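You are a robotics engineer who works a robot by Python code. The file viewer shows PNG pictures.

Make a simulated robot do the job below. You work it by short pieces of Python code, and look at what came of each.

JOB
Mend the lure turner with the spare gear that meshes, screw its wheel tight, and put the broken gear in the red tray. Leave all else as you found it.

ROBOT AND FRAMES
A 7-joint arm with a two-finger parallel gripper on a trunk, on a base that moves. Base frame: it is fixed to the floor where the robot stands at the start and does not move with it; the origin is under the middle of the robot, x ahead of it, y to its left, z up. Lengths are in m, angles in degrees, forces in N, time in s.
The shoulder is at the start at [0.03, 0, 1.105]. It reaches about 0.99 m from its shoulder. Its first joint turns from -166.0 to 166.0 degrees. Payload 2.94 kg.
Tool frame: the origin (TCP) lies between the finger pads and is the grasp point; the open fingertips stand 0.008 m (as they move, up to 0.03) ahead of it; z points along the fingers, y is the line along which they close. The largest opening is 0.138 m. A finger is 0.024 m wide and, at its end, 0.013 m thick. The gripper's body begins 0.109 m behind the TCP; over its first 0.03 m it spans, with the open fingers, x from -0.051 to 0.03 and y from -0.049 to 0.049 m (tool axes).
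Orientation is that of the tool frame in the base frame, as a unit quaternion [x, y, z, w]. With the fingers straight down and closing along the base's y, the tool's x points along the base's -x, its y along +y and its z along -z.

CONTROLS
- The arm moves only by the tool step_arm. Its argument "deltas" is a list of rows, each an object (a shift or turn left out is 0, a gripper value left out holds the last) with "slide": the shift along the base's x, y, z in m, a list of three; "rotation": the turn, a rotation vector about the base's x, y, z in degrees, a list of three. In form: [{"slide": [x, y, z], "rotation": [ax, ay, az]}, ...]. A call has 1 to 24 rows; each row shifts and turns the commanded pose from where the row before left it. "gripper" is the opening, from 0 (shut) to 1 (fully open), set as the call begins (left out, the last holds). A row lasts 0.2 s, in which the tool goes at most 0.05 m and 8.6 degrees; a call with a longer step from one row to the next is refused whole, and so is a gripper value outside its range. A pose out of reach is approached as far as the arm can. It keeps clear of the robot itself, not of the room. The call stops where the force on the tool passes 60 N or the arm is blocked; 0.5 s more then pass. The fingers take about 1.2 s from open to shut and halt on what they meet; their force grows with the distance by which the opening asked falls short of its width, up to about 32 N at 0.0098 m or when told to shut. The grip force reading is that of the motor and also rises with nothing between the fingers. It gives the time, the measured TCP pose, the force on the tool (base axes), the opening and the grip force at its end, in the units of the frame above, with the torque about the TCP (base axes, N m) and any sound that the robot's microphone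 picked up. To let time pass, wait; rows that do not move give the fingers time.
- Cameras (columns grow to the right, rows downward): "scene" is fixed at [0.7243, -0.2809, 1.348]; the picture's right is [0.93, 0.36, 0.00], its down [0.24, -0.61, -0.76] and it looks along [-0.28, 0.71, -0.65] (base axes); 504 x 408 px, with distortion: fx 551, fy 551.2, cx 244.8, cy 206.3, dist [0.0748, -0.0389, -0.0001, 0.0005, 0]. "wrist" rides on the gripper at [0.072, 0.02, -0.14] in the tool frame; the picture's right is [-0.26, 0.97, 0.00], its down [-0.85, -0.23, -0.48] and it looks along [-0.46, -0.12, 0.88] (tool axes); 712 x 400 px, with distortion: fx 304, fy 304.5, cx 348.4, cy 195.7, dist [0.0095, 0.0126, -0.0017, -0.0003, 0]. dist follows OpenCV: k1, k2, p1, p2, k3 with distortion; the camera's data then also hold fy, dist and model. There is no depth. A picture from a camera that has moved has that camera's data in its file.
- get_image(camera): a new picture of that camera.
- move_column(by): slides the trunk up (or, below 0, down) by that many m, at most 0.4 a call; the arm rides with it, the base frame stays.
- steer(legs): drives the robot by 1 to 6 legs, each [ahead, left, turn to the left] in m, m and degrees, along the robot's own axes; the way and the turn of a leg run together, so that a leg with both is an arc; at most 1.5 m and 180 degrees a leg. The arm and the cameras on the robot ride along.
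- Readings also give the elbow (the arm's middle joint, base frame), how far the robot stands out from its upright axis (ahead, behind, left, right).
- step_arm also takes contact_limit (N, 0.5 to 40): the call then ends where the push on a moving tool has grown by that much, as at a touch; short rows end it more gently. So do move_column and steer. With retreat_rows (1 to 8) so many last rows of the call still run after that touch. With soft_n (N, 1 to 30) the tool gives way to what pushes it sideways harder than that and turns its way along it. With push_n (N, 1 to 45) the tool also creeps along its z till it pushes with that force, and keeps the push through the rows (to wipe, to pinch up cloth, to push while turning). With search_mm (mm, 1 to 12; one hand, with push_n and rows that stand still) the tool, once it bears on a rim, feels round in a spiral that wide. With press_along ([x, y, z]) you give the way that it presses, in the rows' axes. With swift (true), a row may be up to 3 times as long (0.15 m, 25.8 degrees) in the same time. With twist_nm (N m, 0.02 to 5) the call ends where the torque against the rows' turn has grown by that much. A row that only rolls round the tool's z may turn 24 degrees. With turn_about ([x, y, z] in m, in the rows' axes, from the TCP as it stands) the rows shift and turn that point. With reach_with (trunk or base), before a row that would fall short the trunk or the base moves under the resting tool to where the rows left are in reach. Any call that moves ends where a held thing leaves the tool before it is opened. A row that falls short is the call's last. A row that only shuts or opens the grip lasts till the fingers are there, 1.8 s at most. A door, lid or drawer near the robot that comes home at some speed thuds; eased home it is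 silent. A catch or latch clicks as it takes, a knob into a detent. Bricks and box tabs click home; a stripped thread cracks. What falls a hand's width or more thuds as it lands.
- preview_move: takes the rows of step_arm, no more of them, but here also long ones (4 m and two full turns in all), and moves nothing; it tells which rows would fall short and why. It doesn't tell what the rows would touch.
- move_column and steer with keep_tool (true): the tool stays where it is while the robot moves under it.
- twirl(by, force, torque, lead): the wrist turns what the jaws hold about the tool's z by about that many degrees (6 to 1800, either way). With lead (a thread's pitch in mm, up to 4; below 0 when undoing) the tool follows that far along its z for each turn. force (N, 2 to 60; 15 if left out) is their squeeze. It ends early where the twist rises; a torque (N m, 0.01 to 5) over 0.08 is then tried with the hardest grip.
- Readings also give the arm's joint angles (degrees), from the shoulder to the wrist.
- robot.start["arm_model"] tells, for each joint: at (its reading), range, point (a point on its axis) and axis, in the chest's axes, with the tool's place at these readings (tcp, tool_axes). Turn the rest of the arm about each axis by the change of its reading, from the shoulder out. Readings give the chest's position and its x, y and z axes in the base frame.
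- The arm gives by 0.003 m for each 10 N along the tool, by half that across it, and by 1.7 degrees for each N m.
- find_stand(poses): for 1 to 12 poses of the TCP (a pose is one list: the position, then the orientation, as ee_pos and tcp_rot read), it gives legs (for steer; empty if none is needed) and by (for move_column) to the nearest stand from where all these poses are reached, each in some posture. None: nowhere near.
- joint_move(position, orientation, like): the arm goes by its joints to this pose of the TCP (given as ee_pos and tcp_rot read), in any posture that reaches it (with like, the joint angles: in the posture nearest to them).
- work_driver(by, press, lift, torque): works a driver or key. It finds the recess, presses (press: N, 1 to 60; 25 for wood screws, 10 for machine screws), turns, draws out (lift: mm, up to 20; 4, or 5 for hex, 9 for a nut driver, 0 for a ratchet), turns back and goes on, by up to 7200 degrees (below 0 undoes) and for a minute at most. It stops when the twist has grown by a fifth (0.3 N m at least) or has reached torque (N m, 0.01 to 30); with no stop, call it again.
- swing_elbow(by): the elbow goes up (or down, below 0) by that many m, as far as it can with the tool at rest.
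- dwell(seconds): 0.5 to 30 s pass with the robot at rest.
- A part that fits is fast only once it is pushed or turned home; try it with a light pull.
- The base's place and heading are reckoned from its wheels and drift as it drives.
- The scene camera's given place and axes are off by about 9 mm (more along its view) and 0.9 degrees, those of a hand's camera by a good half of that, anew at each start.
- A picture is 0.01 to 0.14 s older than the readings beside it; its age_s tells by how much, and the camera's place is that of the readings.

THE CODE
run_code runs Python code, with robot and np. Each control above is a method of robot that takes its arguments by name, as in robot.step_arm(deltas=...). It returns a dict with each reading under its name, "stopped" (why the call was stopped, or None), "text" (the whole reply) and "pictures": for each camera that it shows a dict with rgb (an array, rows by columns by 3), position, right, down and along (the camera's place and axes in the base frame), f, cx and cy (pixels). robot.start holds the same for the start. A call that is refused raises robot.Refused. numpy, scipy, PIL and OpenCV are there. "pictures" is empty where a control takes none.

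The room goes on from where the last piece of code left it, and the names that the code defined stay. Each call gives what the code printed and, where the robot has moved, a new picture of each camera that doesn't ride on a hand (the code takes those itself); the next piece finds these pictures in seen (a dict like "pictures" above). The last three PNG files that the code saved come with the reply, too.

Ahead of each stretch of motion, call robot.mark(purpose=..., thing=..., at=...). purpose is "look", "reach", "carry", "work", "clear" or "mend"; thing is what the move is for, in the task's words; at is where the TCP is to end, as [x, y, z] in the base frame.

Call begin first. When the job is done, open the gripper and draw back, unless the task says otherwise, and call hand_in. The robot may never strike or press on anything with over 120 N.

Request:
begin()

```text
The code runs in /workdir/runs/start0.
time_s: 0.0
ee_pos: [0.3638, 0.2326, 0.9873]
tcp_rot: [0.0, 1.0, 0.0, 0.0]
ft_force: [-0.7, -0.6, 0.7]
ft_torque: [0.0, 0.0, 0.04]
gripper_width: 0.138
finger_force: 0.1
joint angles: [-31.4, 12.5, 3.8, 115.6, -1.0, 51.9, 35.8]
elbow: [0.1231, 0.0608, 1.4482]
trunk travel left (down, up): [-0.325, 0.129]
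robot x, y, heading: [0.0026, 0.0002, 0.2]
stands out: [0.417, 0.283, 0.326, 0.283]
chest position: [-0.0014, -0.0004, 1.1042]
chest axes: [[1.0, 0.0, 0.0], [0.0, 1.0, 0.0], [0.0, 0.0, 1.0]]
at 0 s; pictures: scene
```

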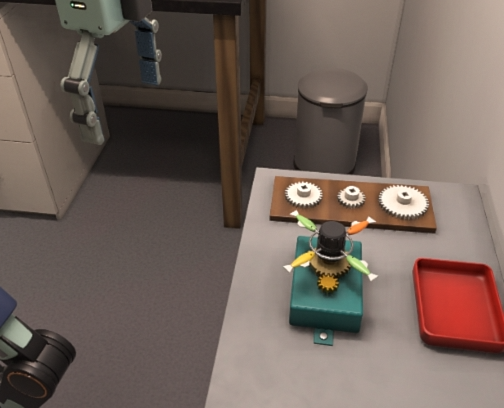

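```python
import cv2, json
from PIL import Image
print(robot.start.keys())
print(robot.start['text'])
print(robot.start['arm_model'])
s=robot.get_image(camera='scene'); print(s.keys()); print(s['text'])
p=s['pictures']['scene']; print({k:v for k,v in p.items() if k!='rgb'})
w=robot.get_image(camera='wrist'); pw=w['pictures']['wrist']; print({k:v for k,v in pw.items() if k!='rgb'})
Image.fromarray(pw['rgb']).save('w0.png')
Image.fromarray(p['rgb']).resize((1512,1224),Image.BICUBIC).save('s0.png')
Image.fromarray(p['rgb'][160:360,250:450]).resize((1200,1200),Image.BICUBIC).save('s0c.png')
```

```text
dict_keys(['stopped', 'text', 'time_s', 'ee_pos', 'tcp_rot', 'ft_force', 'ft_torque', 'gripper_width', 'finger_force', 'joint angles', 'elbow', 'trunk travel left (down, up)', 'robot x, y, heading', 'stands out', 'chest position', 'chest axes', 'pictures', 'arm_model'])
time_s: 0.0
ee_pos: [0.3638, 0.2326, 0.9873]
tcp_rot: [0.0, 1.0, 0.0, 0.0]
ft_force: [-0.7, -0.6, 0.7]
ft_torque: [0.0, 0.0, 0.04]
gripper_width: 0.138
finger_force: 0.1
joint angles: [-31.4, 12.5, 3.8, 115.6, -1.0, 51.9, 35.8]
elbow: [0.1231, 0.0608, 1.4482]
trunk travel left (down, up): [-0.325, 0.129]
robot x, y, heading: [0.0026, 0.0002, 0.2]
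stands out: [0.417, 0.283, 0.326, 0.283]
chest position: [-0.0014, -0.0004, 1.1042]
chest axes: [[1.0, 0.0, 0.0], [0.0, 1.0, 0.0], [0.0, 0.0, 1.0]]
{'at': [-31.41, 12.46, 3.85, 115.65, -1.01, 51.91, 35.79], 'range': [[-164.0, 164.0], [-84.0, 118.0], [-147.0, 147.0], [2.0, 147.0], [-164.0, 164.0], [-115.0, 115.0], [-172.0, 172.0]], 'point': [[0.03, 0.0, -0.14], [0.03, 0.0, 0.0], [0.0499, 0.0121, 0.1055], [0.1235, 0.0598, 0.3442], [0.2125, 0.1232, 0.302], [0.3644, 0.2329, 0.1552], [0.3644, 0.2329, 0.0852]], 'axis': [[0.0, 0.0, -1.0], [-0.5212, 0.8535, 0.0], [0.1841, 0.1124, 0.9765], [-0.5759, 0.8174, 0.0145], [0.6383, 0.4607, -0.6167], [-0.5848, 0.8112, 0.0006], [-0.0001, 0.0006, -1.0]], 'slides': [False, False, False, False, False, False, False], 'tcp': [0.3644, 0.233, -0.1168], 'tool_axes': [[-1.0, -0.0001, 0.0001], [-0.0001, 1.0, 0.0006], [-0.0001, 0.0006, -1.0]]}
dict_keys(['stopped', 'text', 'taken', 'pictures'])
taken
{'position': array([ 0.7243, -0.2809,  1.348 ]), 'right': array([0.9316, 0.3636, 0.    ]), 'down': array([ 0.2362, -0.6052, -0.7603]), 'along': array([-0.2764,  0.7082, -0.6496]), 'f': 551.0, 'cx': 244.8, 'cy': 206.3, 'fy': 551.2, 'dist': array([ 0.0748, -0.0389, -0.0001,  0.0005,  0.    ]), 'model': 'radial', 'age_s': 0.046}
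{'position': array([0.293 , 0.2522, 1.1269]), 'right': array([ 2.616e-01,  9.652e-01, -6.000e-04]), 'down': array([ 0.85  , -0.2301,  0.4737]), 'along': array([ 0.4571, -0.1245, -0.8807]), 'f': 304.0, 'cx': 348.4, 'cy': 195.7, 'fy': 304.5, 'dist': array([ 0.0095,  0.0126, -0.0017, -0.0003,  0.    ]), 'model': 'radial', 'age_s': 0.035}
at 0 s; pictures: w0.png, s0.png, s0c.png
```

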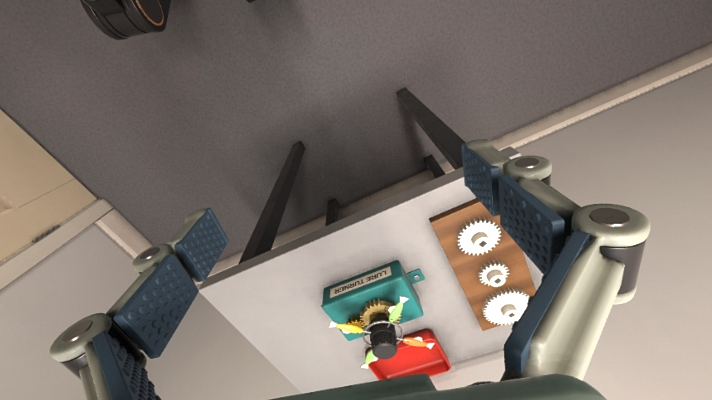

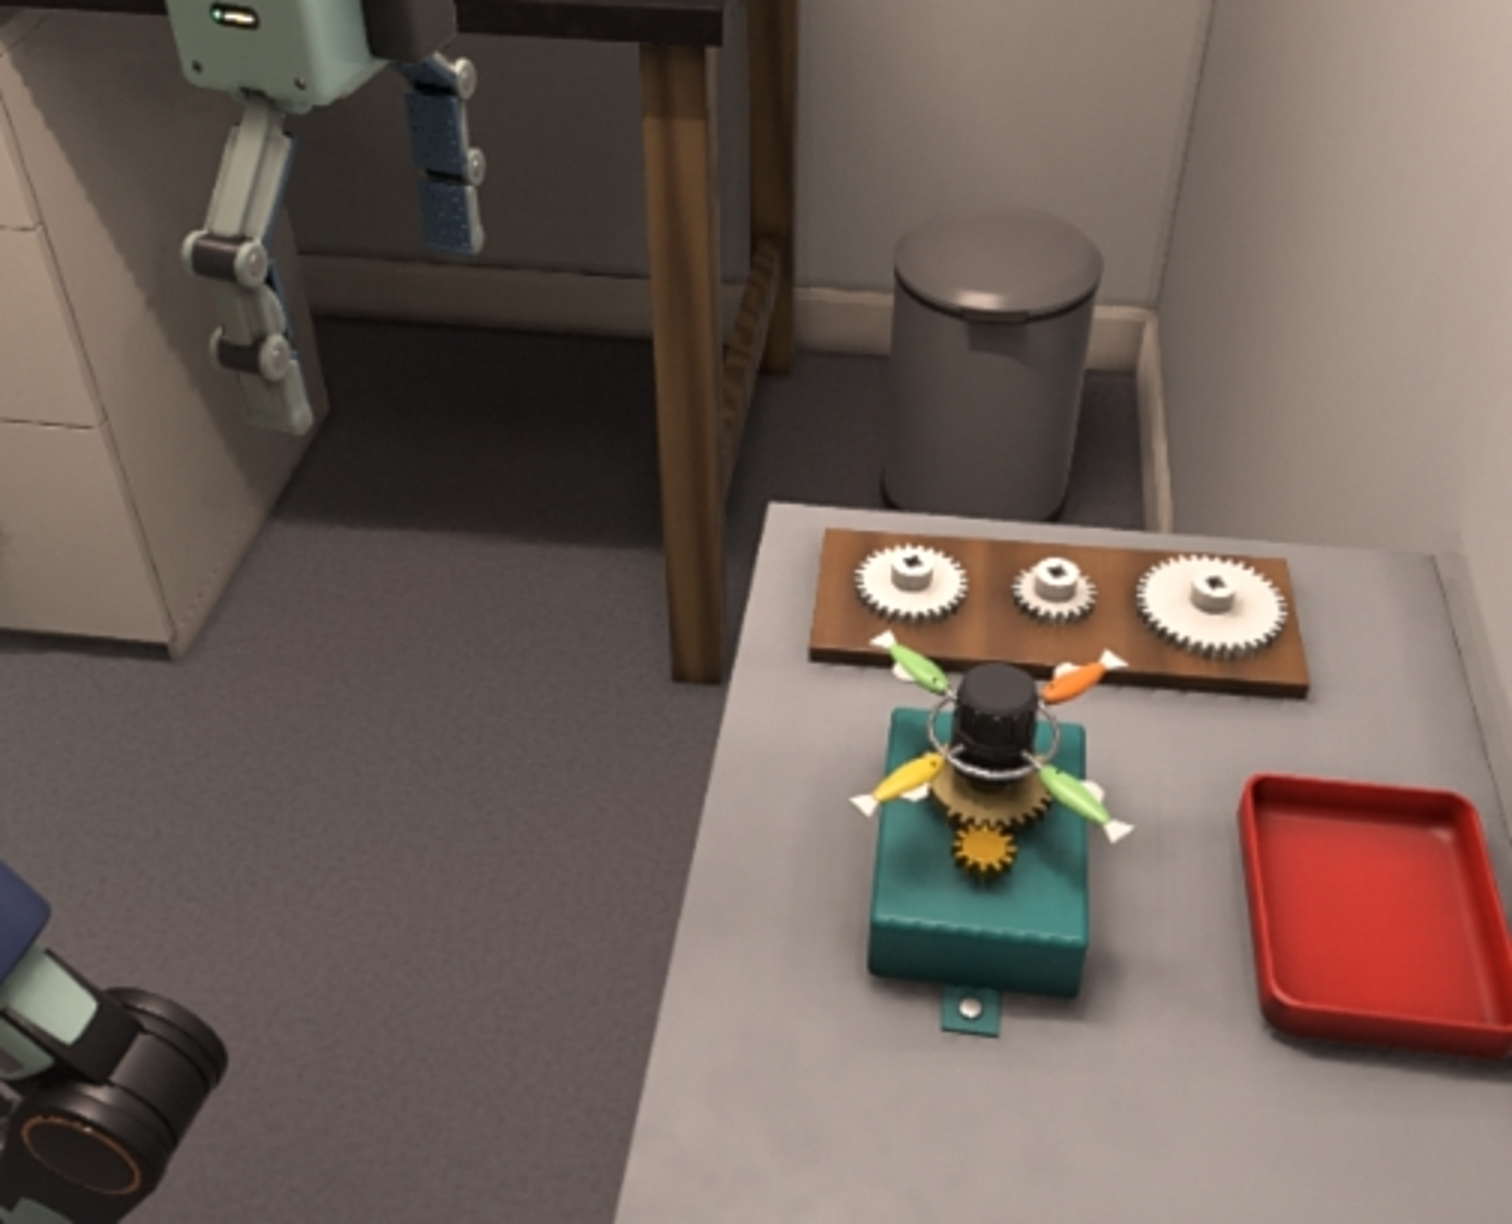

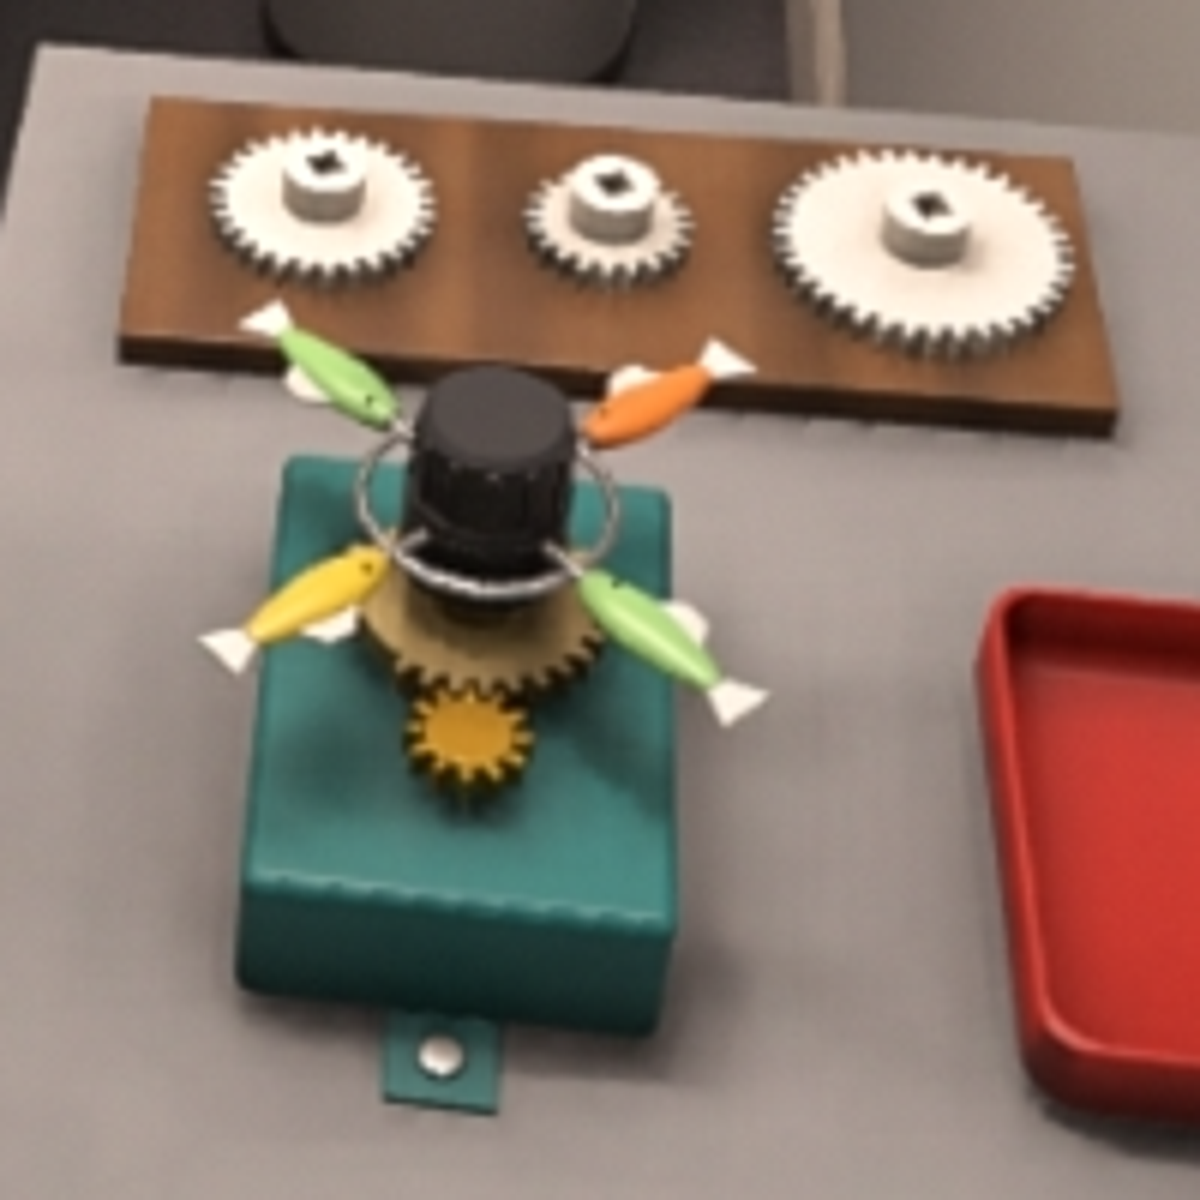

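```python
from scipy.spatial.transform import Rotation as Rot
def K(p): return np.array([[p['f'],0,p['cx']],[0,p['fy'],p['cy']],[0,0,1.]])
def RC(p): return np.array([p['right'],p['down'],p['along']])
def ray(p,uv):
    x=cv2.undistortPoints(np.array(uv,float).reshape(-1,1,2),K(p),np.array(p['dist'],float)).reshape(-1,2)
    d=np.c_[x,np.ones(len(x))]@RC(p); d/=np.linalg.norm(d,axis=1)[:,None]
    return d[0] if len(d)==1 else d
def proj(p,X):
    X=np.array(X,float).reshape(-1,3); c=(X-p['position'])@RC(p).T
    uv,_=cv2.projectPoints(c,np.zeros(3),np.zeros(3),K(p),np.array(p['dist'],float)); uv=uv.reshape(-1,2)
    return uv[0] if len(uv)==1 else uv
def onz(p,uv,z):
    d=ray(p,uv)
    if d.ndim==1: return p['position']+d*(z-p['position'][2])/d[2]
    return p['position']+d*((z-p['position'][2])/d[:,2])[:,None]
def tri(*obs):
    A=np.zeros((3,3));b=np.zeros(3)
    for p,uv in obs:
        d=ray(p,uv);M=np.eye(3)-np.outer(d,d);A+=M;b+=M@p['position']
    X=np.linalg.solve(A,b)
    return X,[np.round(proj(p,X)-uv,1) for p,uv in obs]
def crop(p,box,sc,name,grid=0):
    x0,y0,x1,y1=box
    im=Image.fromarray(p['rgb'][y0:y1,x0:x1]).resize(((x1-x0)*sc,(y1-y0)*sc),Image.BICUBIC)
    im.save(name); return im
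np.set_printoptions(precision=4,suppress=True)
S0=p;W0=pw
crop(W0,(300,180,560,400),5,'w0c.png')
# stack several scene images to denoise
ims=[robot.get_image(camera='scene')['pictures']['scene']['rgb'].astype(float) for i in range(6)]
S0m=dict(S0);S0m['rgb']=np.mean(ims,0).astype(np.uint8)
crop(S0m,(275,200,395,320),10,'s0c.png')
```

```text
at 0 s; pictures: w0c.png, s0c.png
```

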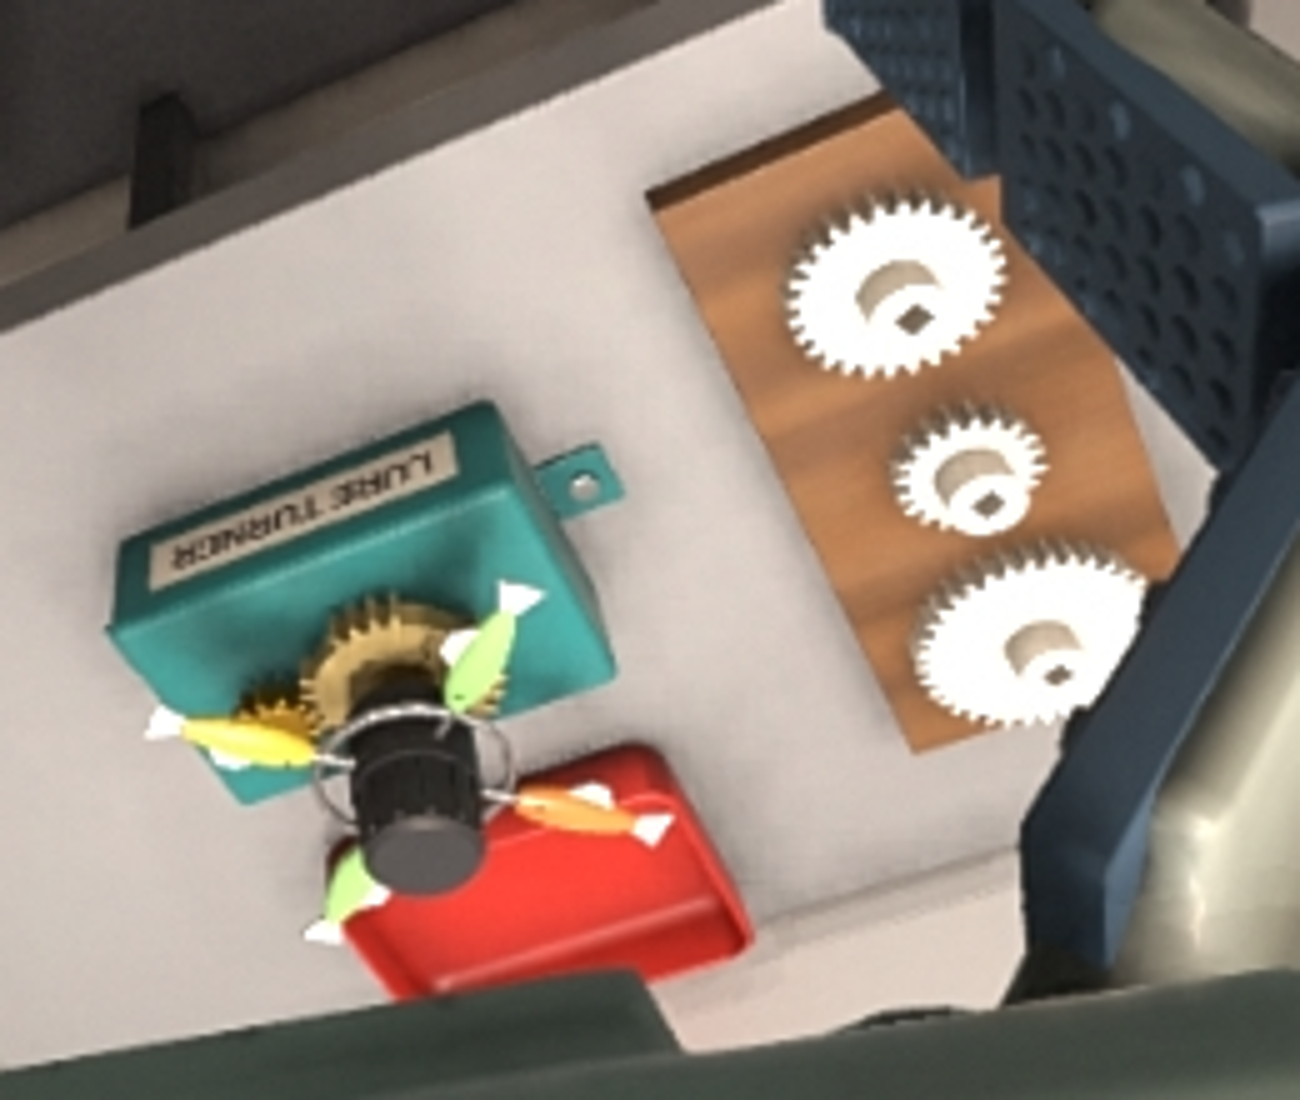

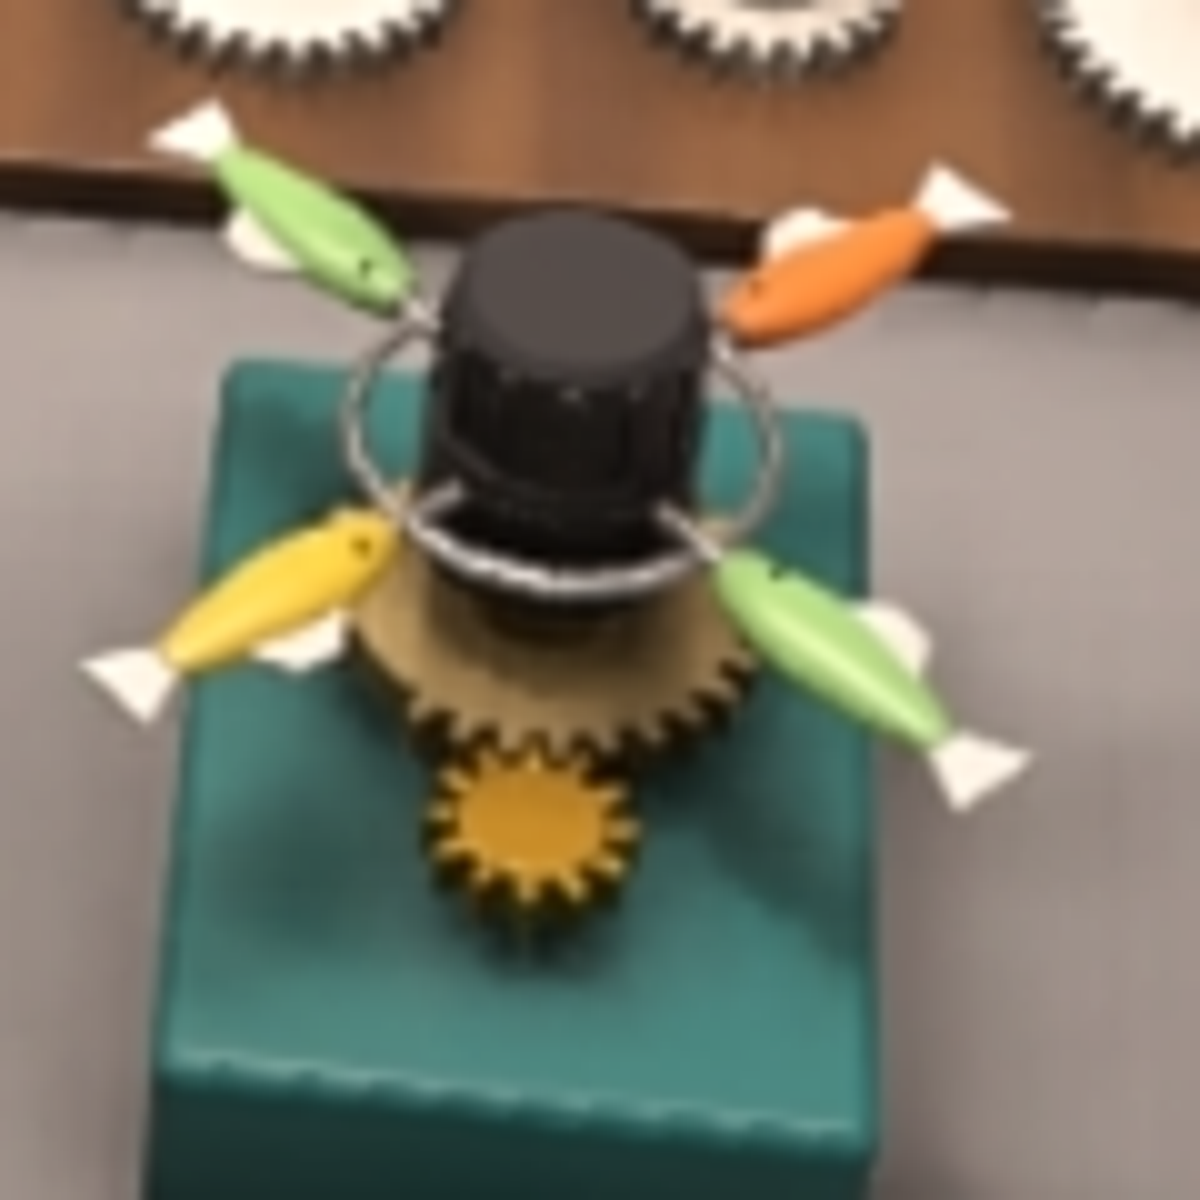

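```python
def c2(u,v,box,sc): return np.array([box[0]+(u+.5)/sc-.5,box[1]+(v+.5)/sc-.5])
ws=lambda u,v:c2(u,v,(300,180),5)
s6=lambda u,v:c2(u,v,(250,160),6)
s10=lambda u,v:c2(u,v,(275,200),10)
s3=lambda u,v:c2(u,v,(0,0),3)
pts={
'knobtop':(s10(577,285),ws(424,855)),
'g1hole':(s6(325,162),ws(914,319)),
'g2hole':(s6(614,183),ws(989,504)),
'g3hole':(s6(930,204),ws(1058,673)),
'board_fl':(s6(120,338),ws(652,210)),
'board_fl_b':(s6(120,361),ws(644,192)),
'board_fr':(s6(1117,410),ws(915,755)),
'box_near_l':(s6(246,880),ws(112,630)),
'box_near_r':(s6(675,925),ws(245,803)),
'box_far_r':(s6(668,490),ws(615,675)),
'box_far_l':(s6(287,458),ws(512,490)),
'tail_o':(s10(960,200),ws(655,828)),
'tail_y':(s10(130,680),ws(162,724)),
'tail_g':(s10(195,132),ws(520,597)),
'pinion':(s10(533,822),ws(283,720)),
}
P={}
for k,(a,b) in pts.items():
    X,e=tri((S0,a),(W0,b));P[k]=X;print(k,X,e)
```

```text
knobtop [0.6412 0.2089 0.8913] [array([-4.1,  4.1]), array([4.4, 4.3])]
g1hole [0.566  0.3575 0.8231] [array([-3.2,  3.5]), array([5.1, 3.5])]
g2hole [0.6357 0.3741 0.8228] [array([-3.4,  4.2]), array([5.6, 4.1])]
g3hole [0.7099 0.3917 0.8227] [array([-3.8,  5.2]), array([6.2, 4.9])]
board_fl [0.5316 0.3013 0.8007] [array([-3.2,  2.7]), array([4.1, 2.9])]
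board_fl_b [0.5315 0.3014 0.7926] [array([-3.4,  2.8]), array([4.2, 3. ])]
board_fr [0.7625 0.355  0.8034] [array([-4.1,  5.2]), array([5.2, 4.5])]
box_near_l [0.6164 0.1312 0.8241] [array([-4.6,  3.1]), array([3.7, 3. ])]
box_near_r [0.6981 0.1487 0.8254] [array([-5.1,  4.2]), array([3.9, 3.6])]
box_far_r [0.6715 0.2666 0.8264] [array([-4.3,  4.4]), array([4.7, 4.1])]
box_far_l [0.5901 0.2491 0.8269] [array([-2.9,  2.5]), array([3.3, 2.6])]
tail_o [0.6791 0.266  0.8688] [array([-3.8,  4.4]), array([4.6, 4.3])]
tail_y [0.605  0.1507 0.8679] [array([-3.9,  2.9]), array([3.5, 3. ])]
tail_g [0.5837 0.2459 0.8688] [array([-3.1,  2.9]), array([3.8, 3.2])]
pinion [0.6501 0.1724 0.8373] [array([-4.5,  3.7]), array([3.9, 3.5])]
at 0 s; pictures: none, as the robot has not moved
```

```python
for nm,uv,z in [('tray c',(462,305),0.795),('tray tl',s3(1245,777),0.812),('tray tr',s3(1470,795),0.812),('tray bl',s3(1265,1010),0.812),('table corner',s3(770,503),0.79),('table edge',s3(615,1220),0.79),('table back',s3(1440,553),0.79),('table back2',s3(1510,770),0.79)]:
    print(nm,onz(S0,uv,z))
q=[0,1,0,0]
poses=[[0.641,0.209,0.89]+q,[0.641,0.209,0.98]+q,[0.566,0.357,0.83]+q,[0.80,0.22,0.83]+q,[0.80,0.22,0.92]+q,[0.66,0.02,0.85]+q]
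print(robot.find_stand(poses=poses)['text'])
print(robot.preview_move(deltas=[{'slide':[0.277,-0.024,-0.02]},{'slide':[0,0,-0.08]},{'slide':[0.15,0,-0.05]}])['text'])
```

```text
tray c [0.8145 0.2429 0.795 ]
tray tl [0.7472 0.2856 0.812 ]
tray tr [0.8393 0.3105 0.812 ]
tray bl [0.7722 0.1612 0.812 ]
table corner [0.4681 0.4295 0.79  ]
table edge [ 0.5679 -0.0002  0.79  ]
table back [0.8201 0.5169 0.79  ]
table back2 [0.8601 0.3582 0.79  ]
legs: [[0.225, 0.075, 0.0]]
by: 0.0
would fall short: row 3 (row 3: the arm is stretched; short by 0.084 m and 0.0 degrees; no clear posture reaches the last pose from here; it does with the base 0.2 m ahead and 0.0 to the left; it does with the tool turned by [0.0, -30.0, 0.0] degrees about the base axes; with reach_with the robot looks for a place from which the rows are in reach)
at 0 s; pictures: scene
```

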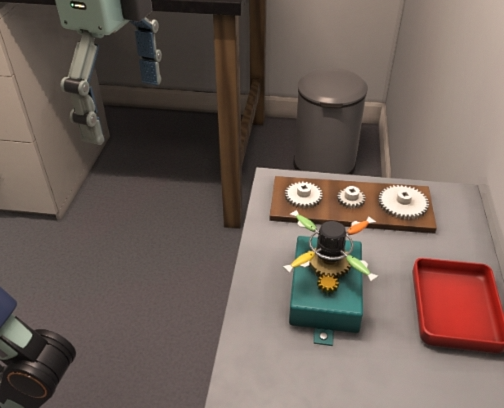

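```python
LOG=[]
def snap(name=None,n=3,cam='wrist'):
    ps=[robot.get_image(camera=cam)['pictures'][cam] for i in range(n)]
    p=dict(ps[-1]);p['rgb']=np.mean([q['rgb'].astype(float) for q in ps],0).round().astype(np.uint8)
    if name: Image.fromarray(p['rgb']).resize((p['rgb'].shape[1]*2,p['rgb'].shape[0]*2),Image.BICUBIC).save(name)
    return p
robot.mark(purpose='reach',thing='wheel of the lure turner',at=[0.534,0.303,0.987])
r=robot.steer(legs=[[0.17,0.07,0]]);print(r['text'])
W1=snap('w1.png');W1['r']=r;S1=snap(cam='scene')
```

```text
time_s: 1.7
ee_pos: [0.536, 0.3002, 0.9879]
tcp_rot: [0.0, 1.0, 0.0, 0.0]
ft_force: [1.4, -0.3, -0.7]
ft_torque: [-0.01, 0.03, 0.01]
gripper_width: 0.138
finger_force: 0.1
joint angles: [-31.4, 12.5, 3.8, 115.6, -1.0, 51.9, 35.8]
elbow: [0.2966, 0.1261, 1.4486]
trunk travel left (down, up): [-0.325, 0.129]
robot x, y, heading: [0.1703, 0.0711, 0.1]
stands out: [0.417, 0.283, 0.326, 0.283]
chest position: [0.172, 0.0684, 1.105]
chest axes: [[1.0, -0.0021, -0.0002], [0.0021, 1.0, 0.0], [0.0002, 0.0, 1.0]]
at 2 s; pictures: scene, w1.png
```

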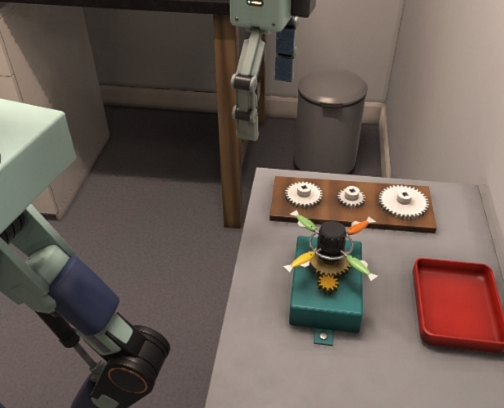

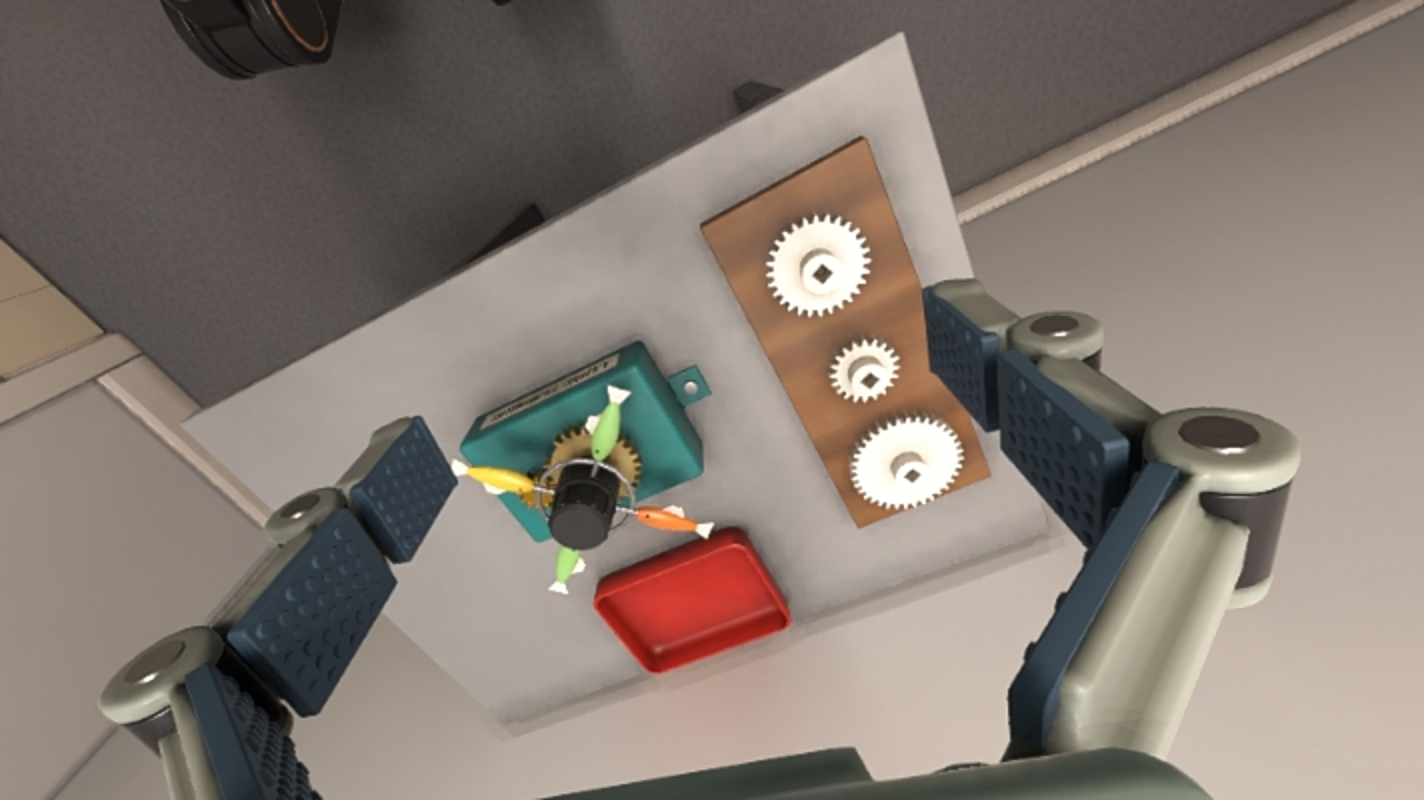

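```python
W1=snap(n=6);W1['r']=r
crop(W1,(340,60,510,270),6,'a.png');crop(W1,(215,160,405,340),6,'b.png');crop(S1,(215,0,325,150),8,'c.png')
```

```text
at 2 s; pictures: a.png, b.png, c.png
```

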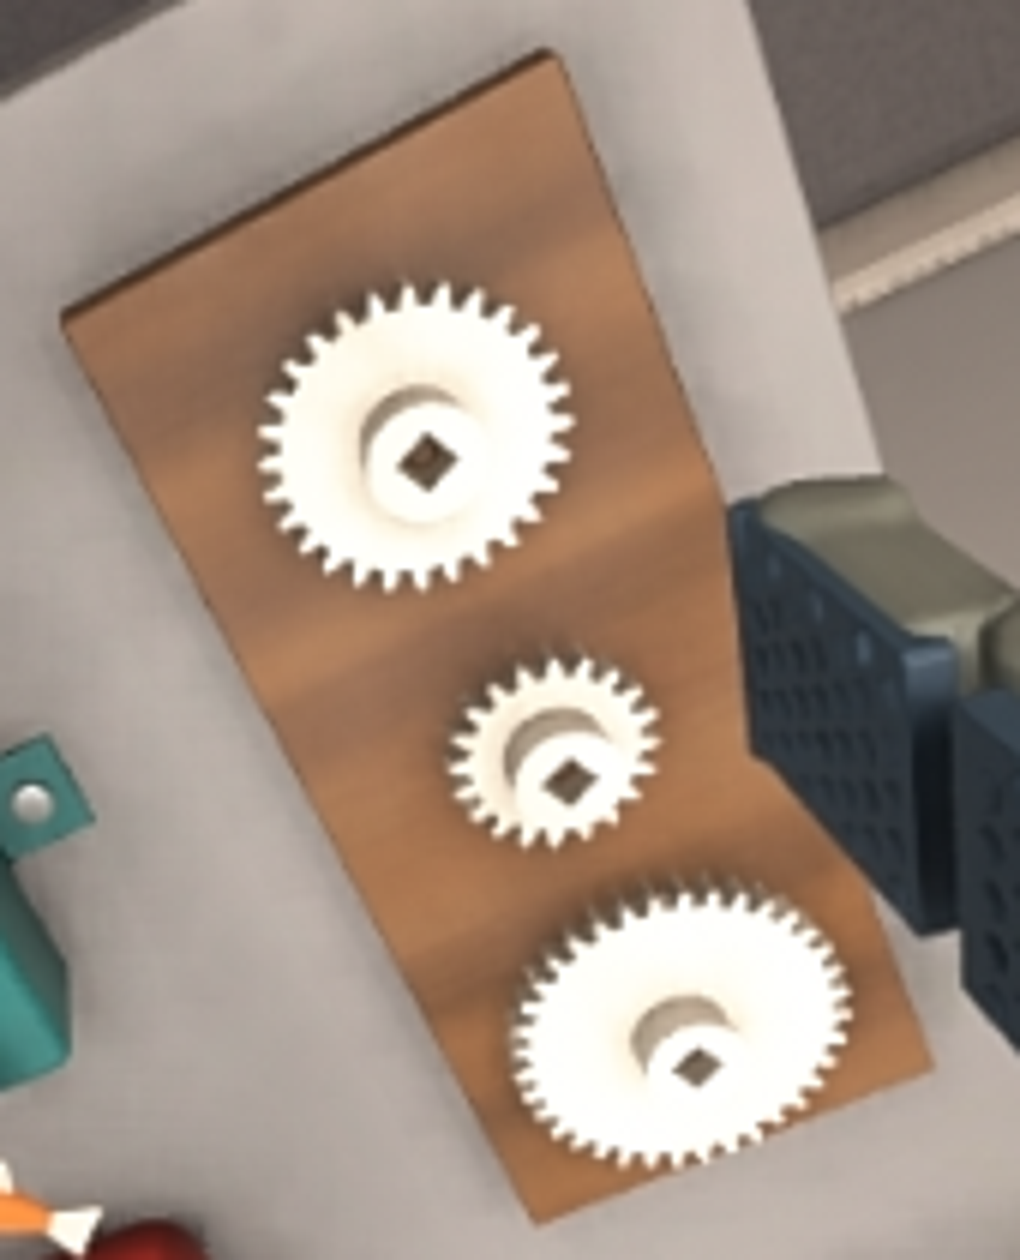

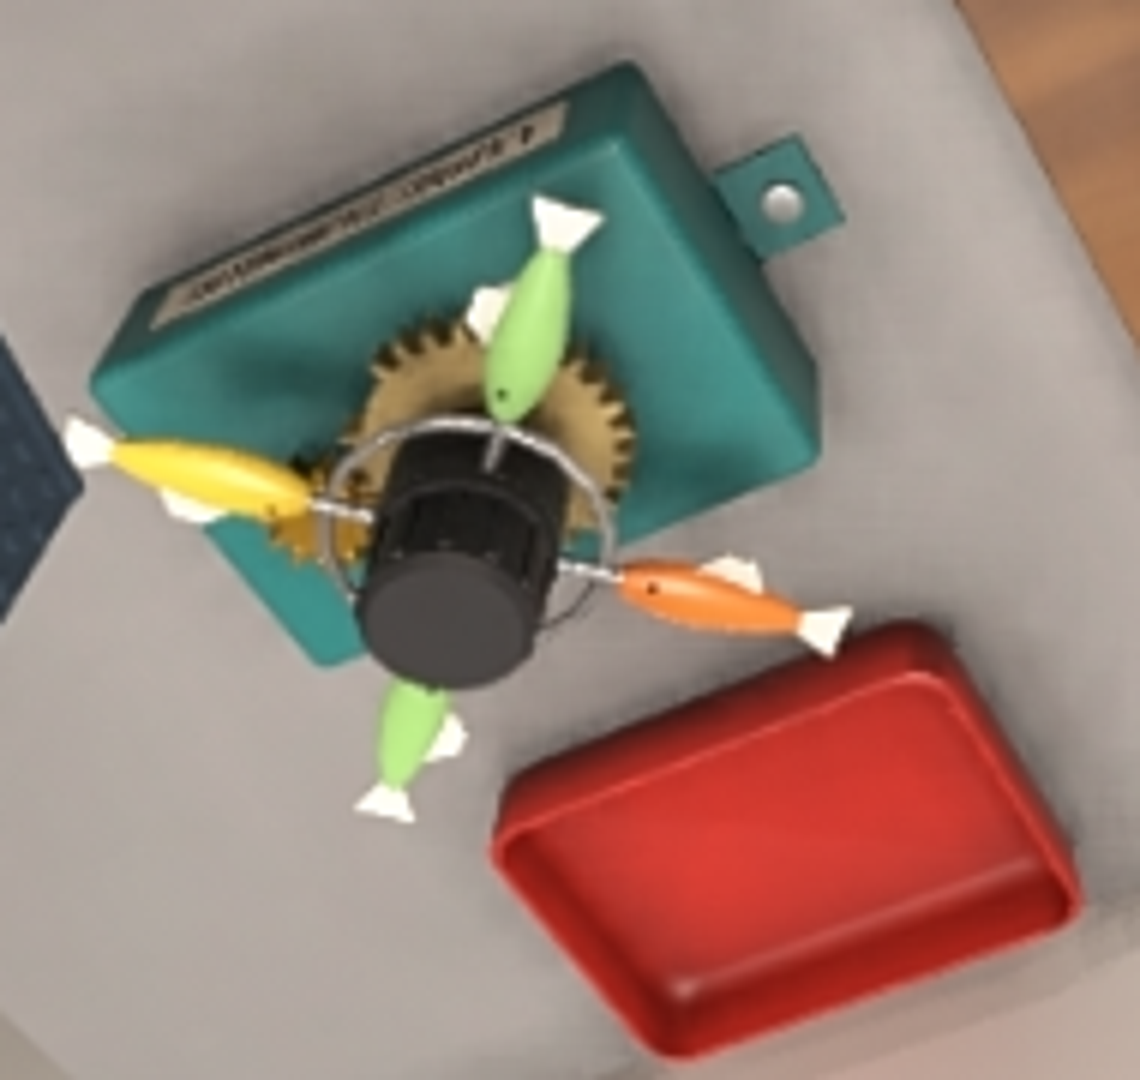

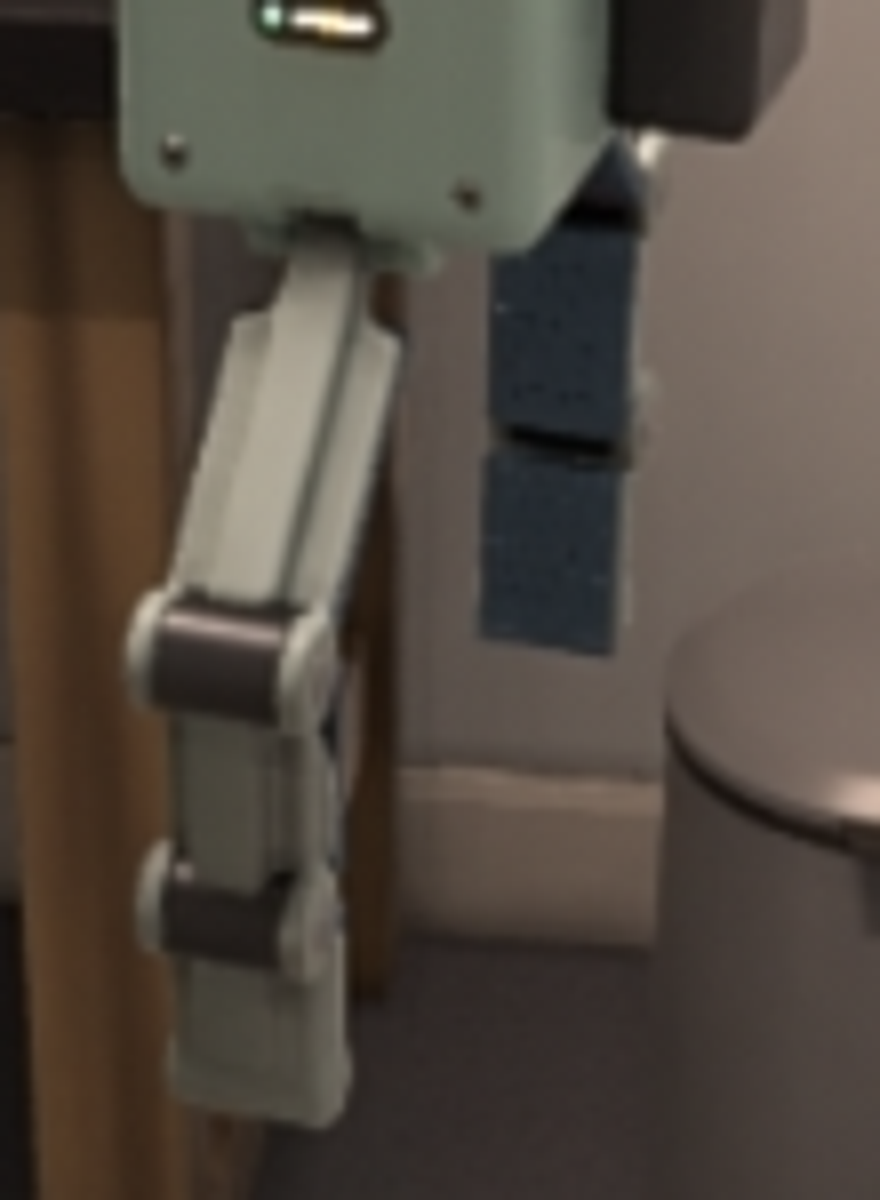

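```python
wa=lambda u,v:c2(u,v,(340,60),6); wb=lambda u,v:c2(u,v,(215,160),6)
o1={'g1hole':wa(427,461),'g2hole':wa(571,782),'g3hole':wa(697,1067),'board_fl':wa(63,328),'board_fr':wa(538,1225),'knobtop':wb(446,621),'tail_o':wb(826,627),'tail_y':wb(88,446),'tail_g':wb(563,222)}
for k in o1:
    print(k,tri((W0,pts[k][1]),(W1,o1[k])),tri((S0,pts[k][0]),(W1,o1[k])))
def toolR(r): return Rot.from_quat(r['tcp_rot']).as_matrix()
def t2w(r,X): return np.array(r['ee_pos'])+np.array(X)@toolR(r).T
for X in [(0.012,0.069,0.008),(-0.012,0.069,0.008),(0.012,-0.069,0.008),(-0.012,-0.069,0.008)]:
    print(X,proj(W1,t2w(r,X)),proj(S1,t2w(r,X)))
print(r['ee_pos'],r['tcp_rot'],W1['position'],RC(W1))
crop(W1,(160,190,250,290),10,'a.png');crop(W1,(445,130,535,230),10,'b.png')
```

```text
g1hole (array([0.5812, 0.36  , 0.7974]), [array([-0.1,  0. ]), array([ 0.1, -0.1])]) (array([0.5699, 0.3562, 0.8314]), [array([-0.6,  0.2]), array([0.6, 0.7])])
g2hole (array([0.6565, 0.3773, 0.7953]), [array([-0.2,  0.1]), array([ 0.2, -0.1])]) (array([0.6381, 0.3723, 0.8313]), [array([-1.5,  0.9]), array([1.6, 1.6])])
g3hole (array([0.7375, 0.3958, 0.7926]), [array([-0.4,  0.2]), array([ 0.4, -0.3])]) (array([0.7107, 0.3891, 0.8314]), [array([-2.4,  1.8]), array([2.7, 2.7])])
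board_fl (array([0.545 , 0.3001, 0.7739]), [array([-0.2,  0.1]), array([ 0.2, -0.2])]) (array([0.5369, 0.3015, 0.8076]), [array([ 0.3, -0.1]), array([-0.3, -0.4])])
board_fr (array([0.7915, 0.3563, 0.7738]), [array([-0.1,  0. ]), array([ 0.1, -0.1])]) (array([0.7632, 0.3548, 0.8101]), [array([-2.6,  1.9]), array([2.3, 2.5])])
knobtop (array([0.6564, 0.2015, 0.8746]), [array([-0.3,  0.4]), array([ 0.4, -0.5])]) (array([0.6431, 0.2113, 0.8954]), [array([-1.6,  0.7]), array([1.4, 1.6])])
tail_o (array([0.696 , 0.2615, 0.8506]), [array([-0.4,  0.4]), array([ 0.4, -0.5])]) (array([0.6803, 0.2669, 0.8739]), [array([-2.1,  1.2]), array([1.9, 2.2])])
tail_y (array([0.6184, 0.1412, 0.851 ]), [array([-0., -0.]), array([ 0. , -0.1])]) (array([0.608 , 0.154 , 0.8706]), [array([-0.5,  0.1]), array([0.5, 0.4])])
tail_g (array([0.5964, 0.2413, 0.8518]), [array([-0.3,  0.3]), array([ 0.4, -0.4])]) (array([0.5867, 0.2472, 0.8735]), [array([-0.4,  0.1]), array([0.4, 0.4])])
(0.012, 0.069, 0.008) [476.6303 135.38  ] [281.2824  88.3834]
(-0.012, 0.069, 0.008) [479.7488 177.8046] [298.1435  91.5054]
(0.012, -0.069, 0.008) [222.7361 200.0239] [244.4681 141.3373]
(-0.012, -0.069, 0.008) [241.3292 234.3489] [263.4223 145.4838]
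[0.536, 0.3002, 0.9879] [0.0, 1.0, 0.0, 0.0] [0.463  0.3197 1.127 ] [[ 0.2647  0.9643  0.0018]
 [ 0.848  -0.2337  0.4757]
 [ 0.4591 -0.1244 -0.8797]]
at 2 s; pictures: a.png, b.png
```

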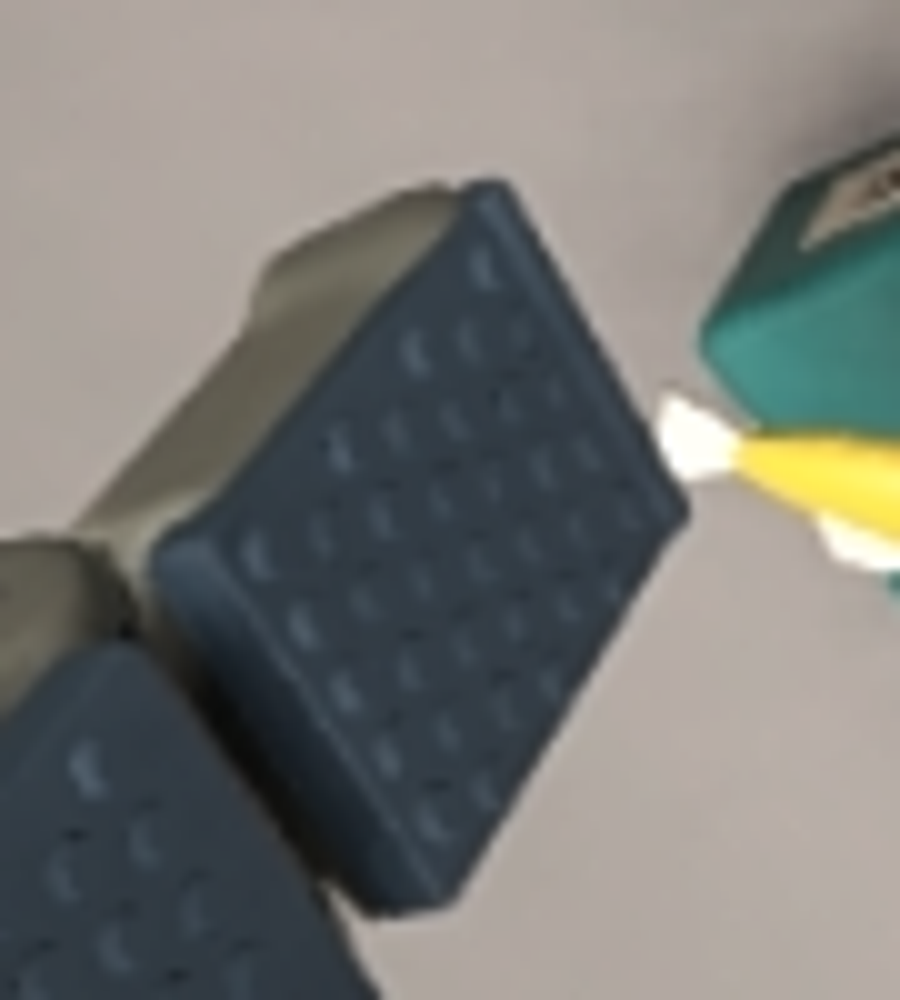

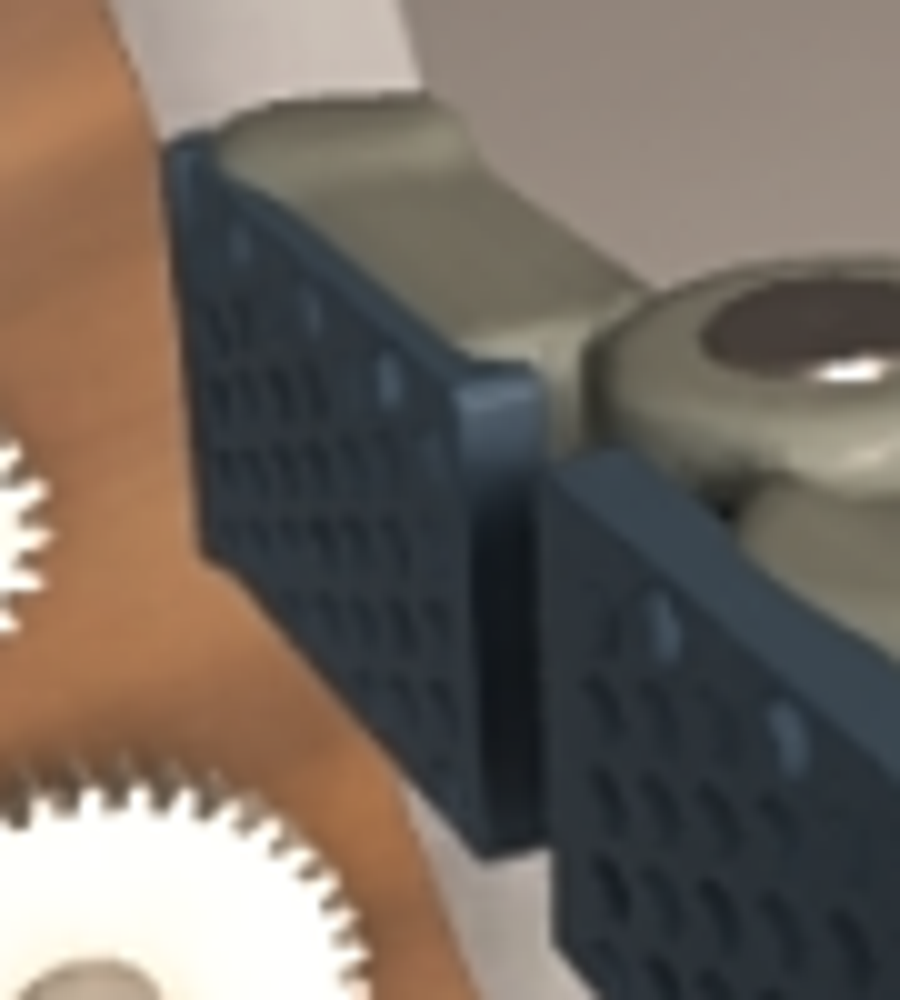

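```python
R0=Rot.from_quat([0,1,0,0])
def Ryaw(y): return Rot.from_euler('z',y,degrees=True)*R0
CMD={'p':np.array([0.5355,0.3005,0.9875]),'yaw':0.0}
def yaw_of(r):
    M=toolR(r); return np.degrees(np.arctan2(-M[1,0],-M[0,0]))
def path_rows(way,vmax=0.035,wmax=8.0,nmin=2):
    """way: list of (pos,yaw); smooth eased rows through the waypoints"""
    Pp=[np.r_[CMD['p'],CMD['yaw']]]+[np.r_[p,y] for p,y in way]
    Pp=np.array(Pp);d=np.diff(Pp,axis=0)
    L=np.maximum(np.linalg.norm(d[:,:3],axis=1)/vmax,np.abs(d[:,3])/wmax)+1e-6
    s=np.r_[0,np.cumsum(L)]
    n=max(nmin,int(np.ceil(s[-1]+1.0)))
    w=np.ones(n)
    if n>=3: w[0]=w[-1]=0.5
    t=np.r_[0,np.cumsum(w)]/w.sum()*s[-1]
    Q=np.array([np.interp(t,s,Pp[:,i]) for i in range(4)]).T
    return [{'slide':[float(x) for x in e[:3]],'rotation':[0,0,float(e[3])]} for e in np.diff(Q,axis=0)],Q[-1]
def brief(r):
    print('pos',r['ee_pos'],'yaw %.1f'%yaw_of(r),'rot',r['tcp_rot'],'F',r['ft_force'],'T',r['ft_torque'],'w',r['gripper_width'],'ff',r['finger_force'],'j',r['joint angles'],'stopped',r['stopped'])
def go(way,gripper=None,vmax=0.035,wmax=8.0,nmin=2,still=0,**kw):
    rows,end=path_rows(way,vmax,wmax,nmin)
    rows+= [{'slide':[0,0,0]}]*still
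    if gripper is not None: kw['gripper']=gripper
    for i in range(0,len(rows),24):
        r=robot.step_arm(deltas=rows[i:i+24],**kw)
        if r['stopped']: break
    if r['stopped']:
        CMD['p']=np.array(r['ee_pos']);CMD['yaw']=yaw_of(r); print(r['text'])
    else: CMD['p']=end[:3].copy();CMD['yaw']=end[3]
    brief(r);LOG.append(r);return r
robot.mark(purpose='reach',thing='wheel of the lure turner',at=[0.648,0.206,0.955])
r=go([([0.648,0.206,0.955],-80)],gripper=0.43)
W2=snap('w2.png',n=5);W2['r']=r;S2=snap(cam='scene',n=5);print(r['text'])
crop(S2,(260,100,410,300),6,'c.png')
```

```text
pos [0.6477, 0.2067, 0.9559] yaw -80.0 rot [0.643, 0.766, -0.001, -0.002] F [0.5, -0.3, -0.7] T [-0.03, 0.02, 0.02] w 0.0594 ff 0.1 j [-28.1, 24.2, -13.4, 105.4, 7.1, 51.4, 91.2] stopped None
time_s: 4.7
ee_pos: [0.6477, 0.2067, 0.9559]
tcp_rot: [0.643, 0.766, -0.001, -0.002]
ft_force: [0.5, -0.3, -0.7]
ft_torque: [-0.03, 0.02, 0.02]
gripper_width: 0.0594
finger_force: 0.1
joint angles: [-28.1, 24.2, -13.4, 105.4, 7.1, 51.4, 91.2]
elbow: [0.3635, 0.1416, 1.4194]
joints allow a turn about the tool's z of: [120.0, -320.0]
trunk travel left (down, up): [-0.325, 0.129]
robot x, y, heading: [0.174, 0.0701, 0.1]
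stands out: [0.53, 0.283, 0.283, 0.283]
chest position: [0.1725, 0.0687, 1.105]
chest axes: [[1.0, -0.0021, 0.0], [0.0021, 1.0, -0.0001], [0.0, 0.0001, 1.0]]
at 5 s; pictures: scene, w2.png, c.png
```

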